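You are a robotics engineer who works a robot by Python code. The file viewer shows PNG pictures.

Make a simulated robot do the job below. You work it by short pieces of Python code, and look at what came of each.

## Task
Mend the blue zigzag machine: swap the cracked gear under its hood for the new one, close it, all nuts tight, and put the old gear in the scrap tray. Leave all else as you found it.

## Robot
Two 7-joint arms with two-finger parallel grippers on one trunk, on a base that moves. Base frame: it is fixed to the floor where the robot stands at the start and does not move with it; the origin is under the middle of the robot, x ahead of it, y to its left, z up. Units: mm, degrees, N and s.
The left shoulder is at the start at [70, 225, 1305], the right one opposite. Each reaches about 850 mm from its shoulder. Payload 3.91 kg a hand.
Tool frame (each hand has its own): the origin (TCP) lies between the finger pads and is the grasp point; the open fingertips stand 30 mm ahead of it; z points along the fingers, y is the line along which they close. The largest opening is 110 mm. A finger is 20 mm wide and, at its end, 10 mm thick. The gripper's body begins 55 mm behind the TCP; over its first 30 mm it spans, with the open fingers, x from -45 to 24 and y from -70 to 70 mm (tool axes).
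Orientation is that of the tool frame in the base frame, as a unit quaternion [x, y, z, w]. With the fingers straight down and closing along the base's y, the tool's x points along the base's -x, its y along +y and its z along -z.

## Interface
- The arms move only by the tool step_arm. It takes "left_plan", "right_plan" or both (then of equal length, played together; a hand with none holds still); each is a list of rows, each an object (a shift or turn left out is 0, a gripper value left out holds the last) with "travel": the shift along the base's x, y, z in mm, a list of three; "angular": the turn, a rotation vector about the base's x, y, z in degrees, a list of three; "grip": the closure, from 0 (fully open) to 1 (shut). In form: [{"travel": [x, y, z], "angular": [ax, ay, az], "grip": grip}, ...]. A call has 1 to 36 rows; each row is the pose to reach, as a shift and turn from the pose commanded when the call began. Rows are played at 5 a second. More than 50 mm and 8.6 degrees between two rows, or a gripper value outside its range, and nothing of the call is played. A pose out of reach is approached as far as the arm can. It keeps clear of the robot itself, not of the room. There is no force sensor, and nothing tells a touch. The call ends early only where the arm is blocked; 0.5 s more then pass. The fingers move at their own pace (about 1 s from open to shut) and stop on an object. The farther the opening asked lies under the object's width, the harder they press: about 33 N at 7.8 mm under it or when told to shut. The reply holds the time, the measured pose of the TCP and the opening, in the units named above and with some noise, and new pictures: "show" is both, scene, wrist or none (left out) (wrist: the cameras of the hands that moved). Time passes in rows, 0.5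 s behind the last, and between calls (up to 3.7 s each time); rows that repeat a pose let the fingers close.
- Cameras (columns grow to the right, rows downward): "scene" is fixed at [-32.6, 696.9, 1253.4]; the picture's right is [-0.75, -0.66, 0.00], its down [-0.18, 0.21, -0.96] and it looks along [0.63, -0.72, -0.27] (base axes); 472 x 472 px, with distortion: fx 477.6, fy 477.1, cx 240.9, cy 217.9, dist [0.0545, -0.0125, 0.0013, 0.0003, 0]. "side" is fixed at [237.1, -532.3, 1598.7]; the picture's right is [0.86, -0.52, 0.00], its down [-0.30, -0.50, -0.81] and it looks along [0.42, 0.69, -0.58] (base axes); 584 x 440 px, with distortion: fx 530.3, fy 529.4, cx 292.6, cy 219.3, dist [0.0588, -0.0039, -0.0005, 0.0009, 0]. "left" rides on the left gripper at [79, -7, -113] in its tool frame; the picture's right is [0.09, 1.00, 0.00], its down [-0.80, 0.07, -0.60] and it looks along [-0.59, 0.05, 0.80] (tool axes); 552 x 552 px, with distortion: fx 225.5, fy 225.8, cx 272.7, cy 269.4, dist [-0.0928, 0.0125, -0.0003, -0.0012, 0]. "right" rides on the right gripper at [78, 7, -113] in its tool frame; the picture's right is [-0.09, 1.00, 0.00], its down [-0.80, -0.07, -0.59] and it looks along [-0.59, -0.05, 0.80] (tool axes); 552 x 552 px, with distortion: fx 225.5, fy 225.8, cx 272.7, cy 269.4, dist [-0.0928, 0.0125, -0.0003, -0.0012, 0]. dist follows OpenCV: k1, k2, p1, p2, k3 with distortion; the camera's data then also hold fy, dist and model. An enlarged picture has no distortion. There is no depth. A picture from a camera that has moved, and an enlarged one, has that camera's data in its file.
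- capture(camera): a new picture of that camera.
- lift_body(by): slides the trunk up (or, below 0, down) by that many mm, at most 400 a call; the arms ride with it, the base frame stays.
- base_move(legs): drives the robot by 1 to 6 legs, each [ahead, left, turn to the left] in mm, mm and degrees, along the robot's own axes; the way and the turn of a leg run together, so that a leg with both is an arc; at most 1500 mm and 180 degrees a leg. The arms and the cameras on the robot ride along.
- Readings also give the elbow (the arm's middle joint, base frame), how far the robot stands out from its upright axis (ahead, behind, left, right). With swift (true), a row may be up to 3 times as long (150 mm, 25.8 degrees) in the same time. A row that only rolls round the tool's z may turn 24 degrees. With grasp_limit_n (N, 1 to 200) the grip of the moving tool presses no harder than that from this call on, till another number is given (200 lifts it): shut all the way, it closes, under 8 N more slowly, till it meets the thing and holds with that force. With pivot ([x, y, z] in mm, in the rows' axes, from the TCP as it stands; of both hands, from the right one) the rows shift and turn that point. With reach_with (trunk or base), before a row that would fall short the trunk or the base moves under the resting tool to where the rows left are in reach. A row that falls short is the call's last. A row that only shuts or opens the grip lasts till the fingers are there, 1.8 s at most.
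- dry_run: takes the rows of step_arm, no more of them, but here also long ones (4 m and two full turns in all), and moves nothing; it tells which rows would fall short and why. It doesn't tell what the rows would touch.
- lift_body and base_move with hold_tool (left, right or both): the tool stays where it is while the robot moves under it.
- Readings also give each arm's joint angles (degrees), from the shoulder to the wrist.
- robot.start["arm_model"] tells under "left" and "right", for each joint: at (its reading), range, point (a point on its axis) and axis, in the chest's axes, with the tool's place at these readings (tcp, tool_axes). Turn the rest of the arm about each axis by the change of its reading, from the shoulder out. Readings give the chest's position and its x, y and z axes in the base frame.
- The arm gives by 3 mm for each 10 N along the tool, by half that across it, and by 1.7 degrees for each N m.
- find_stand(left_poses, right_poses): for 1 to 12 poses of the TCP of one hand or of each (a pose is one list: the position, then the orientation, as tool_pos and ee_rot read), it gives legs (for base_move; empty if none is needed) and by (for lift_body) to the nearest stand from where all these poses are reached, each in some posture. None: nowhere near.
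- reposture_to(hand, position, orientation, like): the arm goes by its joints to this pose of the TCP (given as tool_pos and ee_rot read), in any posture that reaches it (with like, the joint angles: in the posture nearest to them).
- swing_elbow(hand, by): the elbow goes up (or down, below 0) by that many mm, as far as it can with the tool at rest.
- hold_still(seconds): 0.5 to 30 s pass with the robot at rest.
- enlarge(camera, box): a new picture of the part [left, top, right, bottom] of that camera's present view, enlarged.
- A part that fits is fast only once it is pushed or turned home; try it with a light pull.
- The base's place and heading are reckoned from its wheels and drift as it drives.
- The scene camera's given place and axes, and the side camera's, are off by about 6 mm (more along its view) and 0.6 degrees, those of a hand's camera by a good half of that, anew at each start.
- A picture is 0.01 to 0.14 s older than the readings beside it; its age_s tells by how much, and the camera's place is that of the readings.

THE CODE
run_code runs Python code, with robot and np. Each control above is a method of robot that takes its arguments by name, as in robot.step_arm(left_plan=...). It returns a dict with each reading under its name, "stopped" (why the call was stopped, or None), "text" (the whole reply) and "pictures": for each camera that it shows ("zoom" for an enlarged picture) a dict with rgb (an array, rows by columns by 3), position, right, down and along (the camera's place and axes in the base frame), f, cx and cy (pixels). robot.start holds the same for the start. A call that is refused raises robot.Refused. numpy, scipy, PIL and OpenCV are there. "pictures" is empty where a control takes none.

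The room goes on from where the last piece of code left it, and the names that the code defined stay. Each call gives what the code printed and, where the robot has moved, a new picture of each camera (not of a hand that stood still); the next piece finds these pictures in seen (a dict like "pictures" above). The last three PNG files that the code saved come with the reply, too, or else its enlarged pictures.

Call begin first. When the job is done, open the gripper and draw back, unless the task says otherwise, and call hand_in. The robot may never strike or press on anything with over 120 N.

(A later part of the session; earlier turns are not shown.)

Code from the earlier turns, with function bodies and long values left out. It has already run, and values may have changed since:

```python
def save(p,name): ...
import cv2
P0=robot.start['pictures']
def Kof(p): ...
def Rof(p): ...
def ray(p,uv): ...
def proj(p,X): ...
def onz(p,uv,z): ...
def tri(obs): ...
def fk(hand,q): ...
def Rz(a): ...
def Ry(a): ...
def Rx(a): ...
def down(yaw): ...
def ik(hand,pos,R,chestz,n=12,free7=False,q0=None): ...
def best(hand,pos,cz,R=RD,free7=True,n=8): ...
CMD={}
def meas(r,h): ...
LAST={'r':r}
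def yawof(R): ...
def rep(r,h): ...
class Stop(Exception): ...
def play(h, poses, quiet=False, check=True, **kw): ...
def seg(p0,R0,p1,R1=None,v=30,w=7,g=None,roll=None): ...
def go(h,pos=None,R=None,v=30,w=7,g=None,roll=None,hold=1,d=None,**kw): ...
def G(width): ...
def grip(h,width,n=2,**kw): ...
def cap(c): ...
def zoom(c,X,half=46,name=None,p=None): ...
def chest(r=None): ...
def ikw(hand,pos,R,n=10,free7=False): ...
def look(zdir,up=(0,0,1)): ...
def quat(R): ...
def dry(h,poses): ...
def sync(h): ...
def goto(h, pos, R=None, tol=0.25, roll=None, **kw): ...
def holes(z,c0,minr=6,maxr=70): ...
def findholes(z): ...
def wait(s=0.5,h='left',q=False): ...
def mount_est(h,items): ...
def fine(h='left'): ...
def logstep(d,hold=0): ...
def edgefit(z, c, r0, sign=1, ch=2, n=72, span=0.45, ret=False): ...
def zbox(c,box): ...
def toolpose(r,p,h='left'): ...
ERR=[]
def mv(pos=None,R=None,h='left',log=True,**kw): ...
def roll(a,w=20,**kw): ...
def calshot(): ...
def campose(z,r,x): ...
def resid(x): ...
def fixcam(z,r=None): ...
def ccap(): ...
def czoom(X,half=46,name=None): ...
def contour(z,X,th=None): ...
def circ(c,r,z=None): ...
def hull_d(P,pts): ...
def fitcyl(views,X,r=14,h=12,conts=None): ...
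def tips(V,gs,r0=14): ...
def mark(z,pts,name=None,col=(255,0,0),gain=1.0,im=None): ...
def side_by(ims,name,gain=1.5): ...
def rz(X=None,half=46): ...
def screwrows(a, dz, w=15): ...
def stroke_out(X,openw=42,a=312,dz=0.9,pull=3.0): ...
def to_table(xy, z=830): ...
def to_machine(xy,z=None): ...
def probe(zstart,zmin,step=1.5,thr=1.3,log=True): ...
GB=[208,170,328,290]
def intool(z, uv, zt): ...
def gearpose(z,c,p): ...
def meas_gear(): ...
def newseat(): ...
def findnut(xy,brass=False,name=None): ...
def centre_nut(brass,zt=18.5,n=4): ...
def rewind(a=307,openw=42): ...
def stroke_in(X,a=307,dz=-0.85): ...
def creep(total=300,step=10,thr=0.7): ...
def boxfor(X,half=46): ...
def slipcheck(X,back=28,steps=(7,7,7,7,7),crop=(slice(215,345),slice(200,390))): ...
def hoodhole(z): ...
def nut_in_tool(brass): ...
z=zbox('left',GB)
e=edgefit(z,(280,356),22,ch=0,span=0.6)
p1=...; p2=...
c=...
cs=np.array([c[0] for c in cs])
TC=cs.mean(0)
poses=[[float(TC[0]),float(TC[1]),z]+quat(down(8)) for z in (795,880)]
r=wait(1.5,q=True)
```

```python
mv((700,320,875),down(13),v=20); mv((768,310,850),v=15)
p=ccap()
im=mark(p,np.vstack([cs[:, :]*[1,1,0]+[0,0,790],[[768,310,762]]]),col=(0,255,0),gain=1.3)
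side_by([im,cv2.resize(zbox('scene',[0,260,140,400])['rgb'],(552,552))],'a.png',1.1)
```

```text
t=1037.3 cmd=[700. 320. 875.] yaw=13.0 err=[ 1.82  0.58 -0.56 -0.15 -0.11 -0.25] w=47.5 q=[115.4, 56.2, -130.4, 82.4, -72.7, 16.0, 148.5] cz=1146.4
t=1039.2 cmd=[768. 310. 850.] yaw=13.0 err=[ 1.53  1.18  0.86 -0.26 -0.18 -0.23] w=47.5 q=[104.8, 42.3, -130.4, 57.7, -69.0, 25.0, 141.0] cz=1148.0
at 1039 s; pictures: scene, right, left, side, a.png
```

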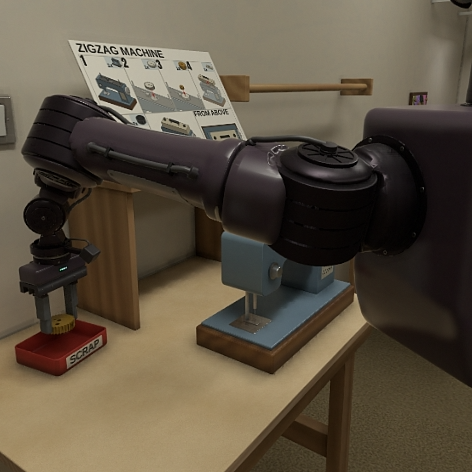

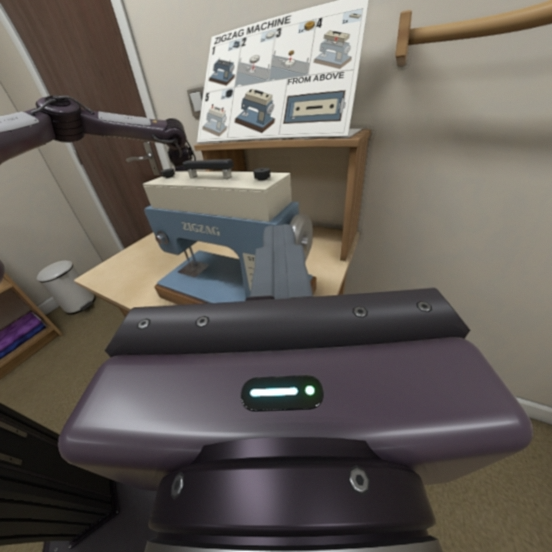

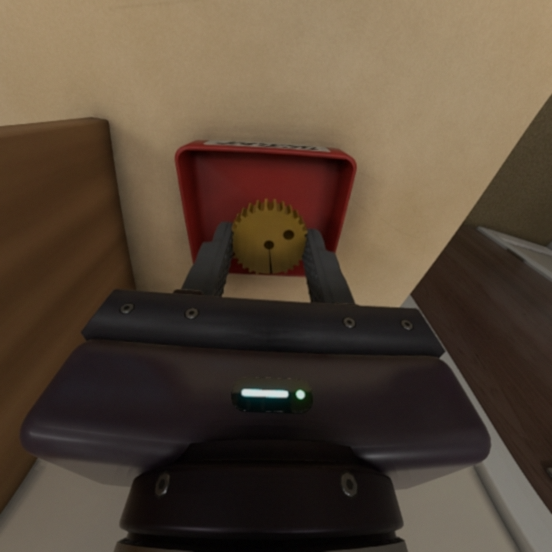

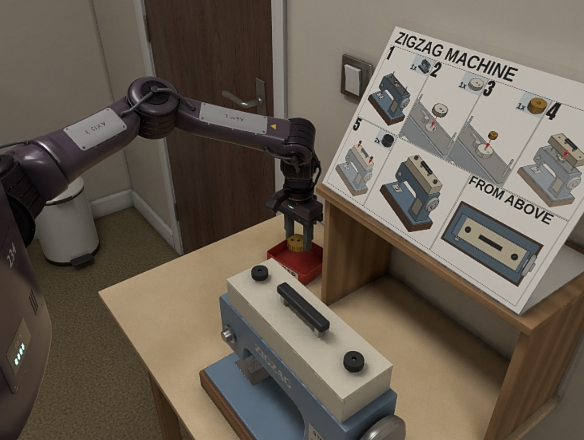

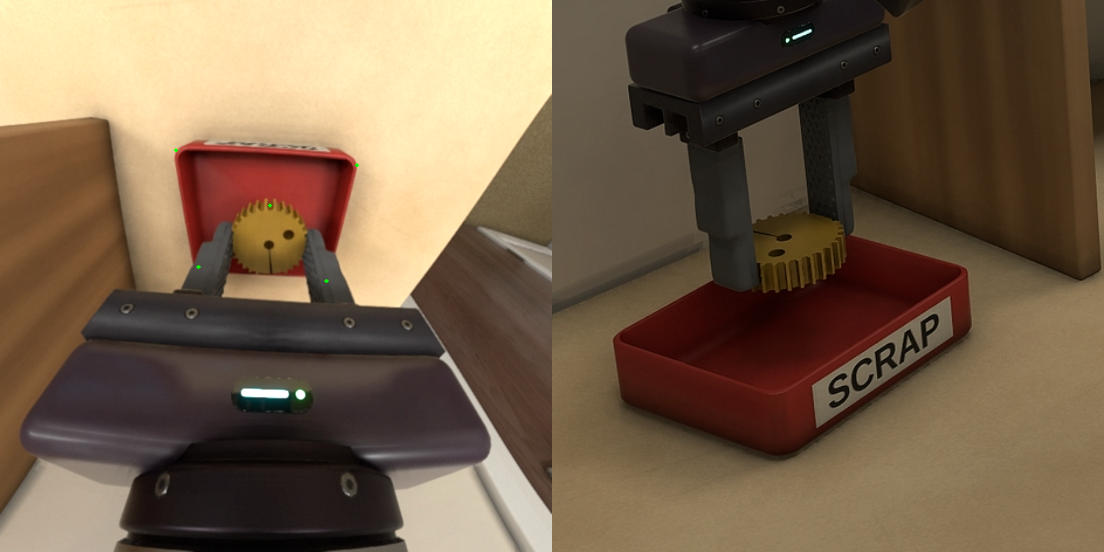

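```python
mv((770,308,815),v=8); CMD['left'][0]=CMD['left'][0]+np.mean([e[:3] for e in ERR[-3:]],0)
zc=probe(804,789,step=1.5,thr=1.8); print('contact',zc)
if zc:
    p=CMD['left'][0]; mv((p[0],p[1],zc-0.6),log=False); mv(g=G(66),hold=3); mv(d=(0,0,70),v=10)
    a=ccap()
    mv((680,320,890),g=0.0,v=20)
    side_by([a,cv2.resize(zbox('scene',[0,280,130,410])['rgb'],(552,552))],'a.png',1.3)
```

```text
t=1040.7 cmd=[770. 308. 815.] yaw=13.0 err=[ 2.    0.38 -0.81 -0.13 -0.18 -0.28] w=47.5 q=[97.7, 41.5, -125.8, 53.7, -67.3, 22.3, 139.8] cz=1148.7
t=1041.6 cmd=[771.78 308.71 804.  ] yaw=13.0 err=[ 1.19 -0.07  0.04 -0.16 -0.27 -0.28] w=47.5 q=[96.2, 41.1, -125.6, 52.8, -66.3, 22.2, 139.7] cz=1148.7
t=1042.3 cmd=[771.78 308.71 802.5 ] yaw=13.0 err=[ 0.96 -0.96 -0.   -0.25 -0.23 -0.29] w=47.5 q=[95.9, 41.0, -125.5, 52.5, -66.1, 22.3, 139.7] cz=1148.7
t=1042.9 cmd=[771.78 308.71 801.  ] yaw=13.0 err=[ 0.76  1.37 -0.53 -0.1  -0.14 -0.24] w=47.5 q=[95.8, 41.2, -125.5, 52.8, -66.0, 22.1, 139.7] cz=1148.7
t=1043.4 cmd=[771.78 308.71 799.5 ] yaw=13.0 err=[-0.31  0.75 -0.35 -0.18 -0.2  -0.3 ] w=47.5 q=[95.7, 41.2, -125.4, 52.8, -65.9, 22.0, 139.8] cz=1148.7
t=1043.9 cmd=[771.78 308.71 798.  ] yaw=13.0 err=[-0.41  0.32 -0.33 -0.04 -0.2  -0.33] w=47.5 q=[95.4, 41.1, -125.4, 52.8, -65.7, 21.9, 139.9] cz=1148.7
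t=1044.4 cmd=[771.78 308.71 796.5 ] yaw=13.0 err=[-0.11  0.48  0.89 -0.05 -0.16 -0.3 ] w=47.5 q=[95.3, 41.0, -125.4, 52.4, -65.7, 22.1, 139.8] cz=1148.8
t=1044.9 cmd=[771.78 308.71 795.  ] yaw=13.0 err=[-0.16  0.52  2.37 -0.06 -0.2  -0.31] w=47.5 q=[95.2, 40.9, -125.4, 52.2, -65.6, 22.1, 139.7] cz=1148.2
contact 797.3711420367837
t=1047.0 cmd=[771.78 308.71 796.77] yaw=13.0 err=[ 0.58  0.75  0.18 -0.14 -0.05 -0.28] w=65.4 q=[95.1, 40.7, -125.4, 52.0, -65.8, 22.2, 139.6] cz=1147.7
t=1048.9 cmd=[771.78 308.71 866.77] yaw=13.0 err=[ 0.82  1.61 -0.79 -0.04  0.01 -0.27] w=65.4 q=[103.3, 42.9, -124.0, 55.3, -74.4, 21.9, 137.4] cz=1147.7
t=1050.5 cmd=[680. 320. 890.] yaw=13.0 err=[-1.92  0.63 -1.57 -0.1  -0.16 -0.32] w=110.0 q=[111.4, 62.5, -118.5, 88.2, -80.6, 9.8, 148.8] cz=1147.7
at 1051 s; pictures: scene, left, side, a.png
```

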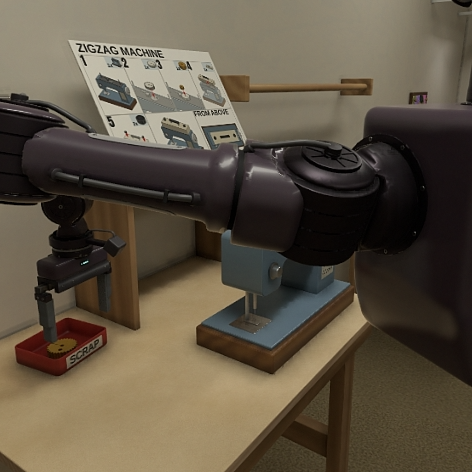

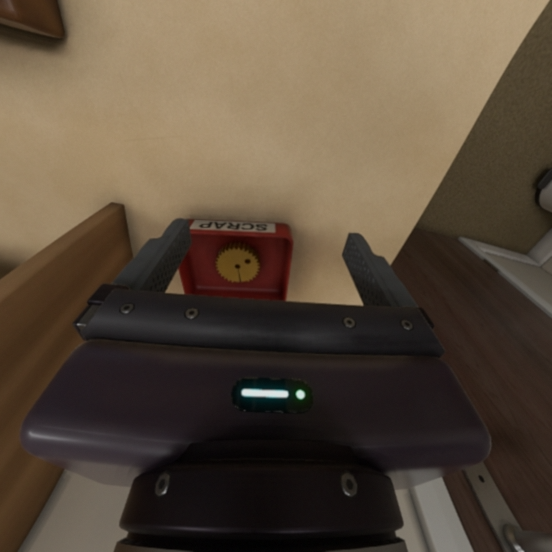

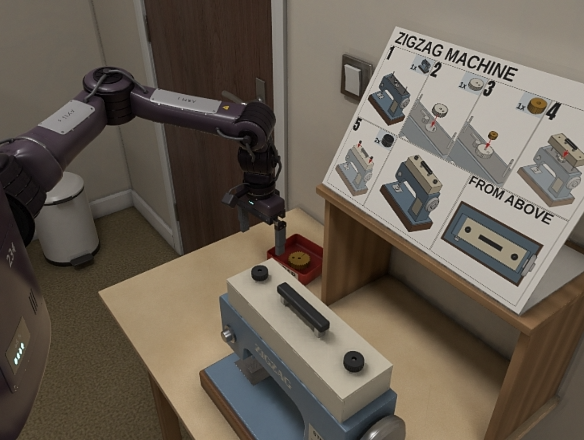

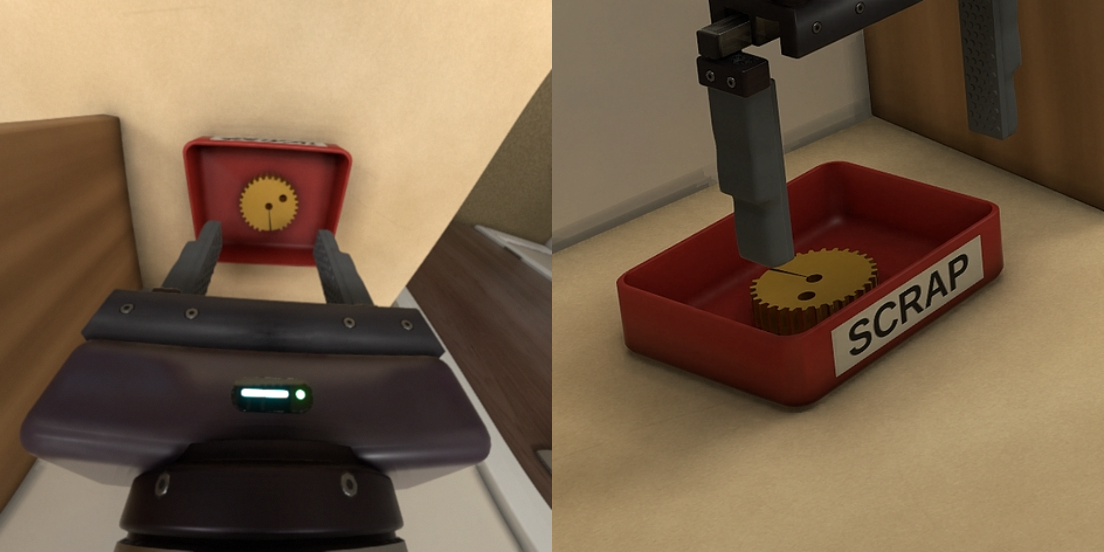

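```python
r=robot.lift_body(by=230); print(r['stopped'])
r=robot.base_move(legs=[[-220,0,0]]); print(r['stopped'])
r=wait(1,q=True)
for h in ('left','right'): CMD[h]=list(meas(r,h))
mv(h='right',g=0.0,hold=3)
r=wait(3,q=True); print(r['left_tool_pos'],r['right_tool_pos'],r['left_width'],r['right_width'],r['robot x, y, heading'])
save(zbox('side',[190,215,420,440]),'a.png')
side_by([P0['side'],cap('side')],'b.png',1.0)
save(zbox('scene',[180,160,380,400]),'c.png')
```

```text
None
None
right t=1059.1 pos=[ 133.9 -260.3 1290.1] dpos=[-0.5  0.   0.5] yaw=106.0 drot=[0.11 0.2  0.16] w=110.3 q=[-48.2, 56.0, 55.3, 118.7, -32.9, 47.0, -117.1] cz=1376.7 
[475.7, 405.1, 1118.8] [135.4, -259.4, 1290.4] 110.0 110.3 [-138.0, 209.6, -21.5]
at 1062 s; pictures: scene, right, left, side, a.png, b.png, c.png
```

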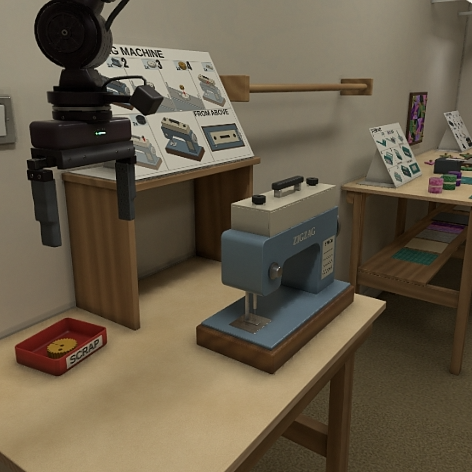

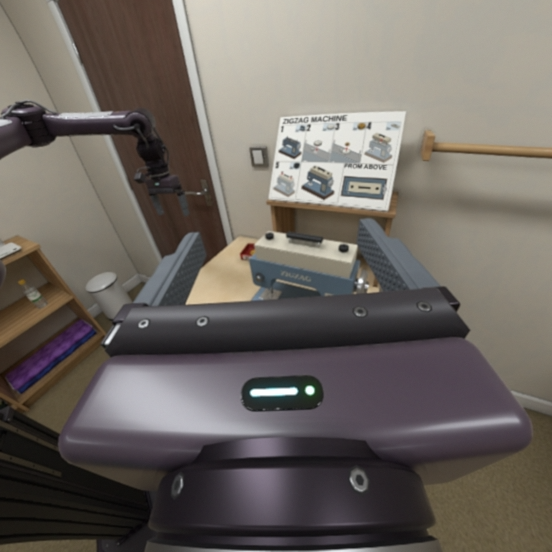

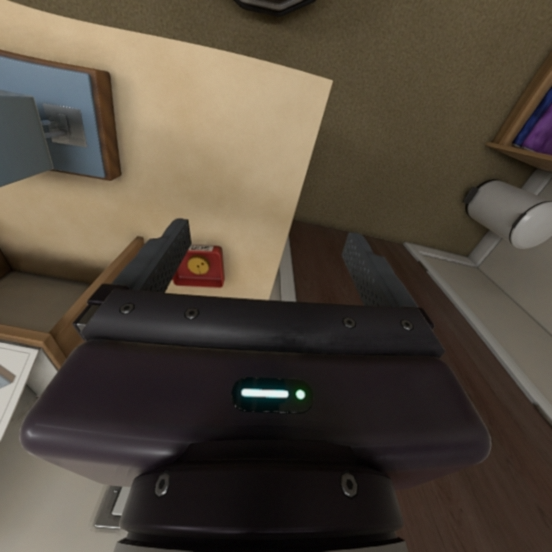

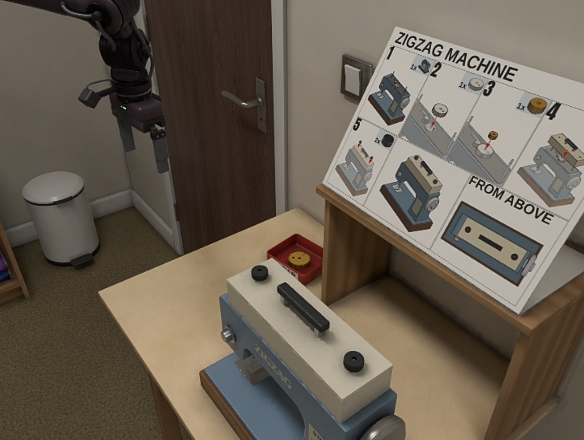

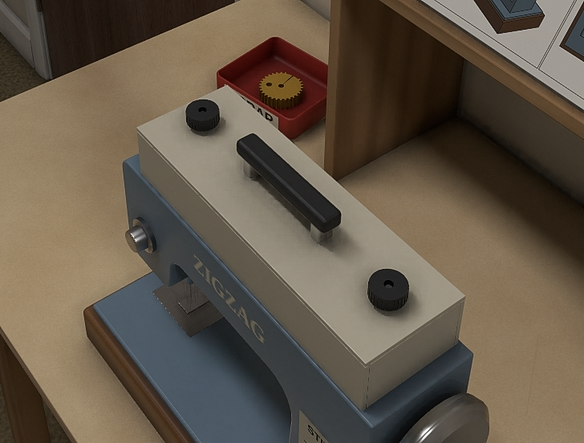

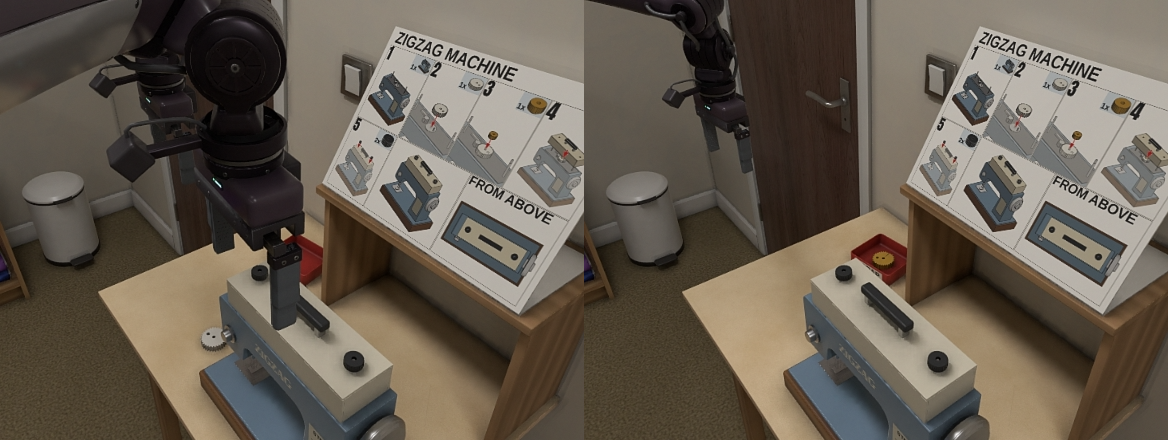

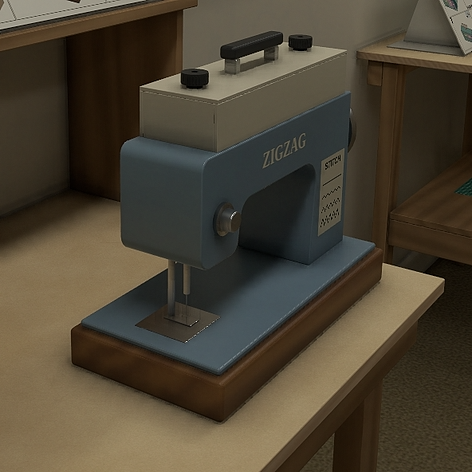

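Request:
hand_in()

```text
Handed in.
```

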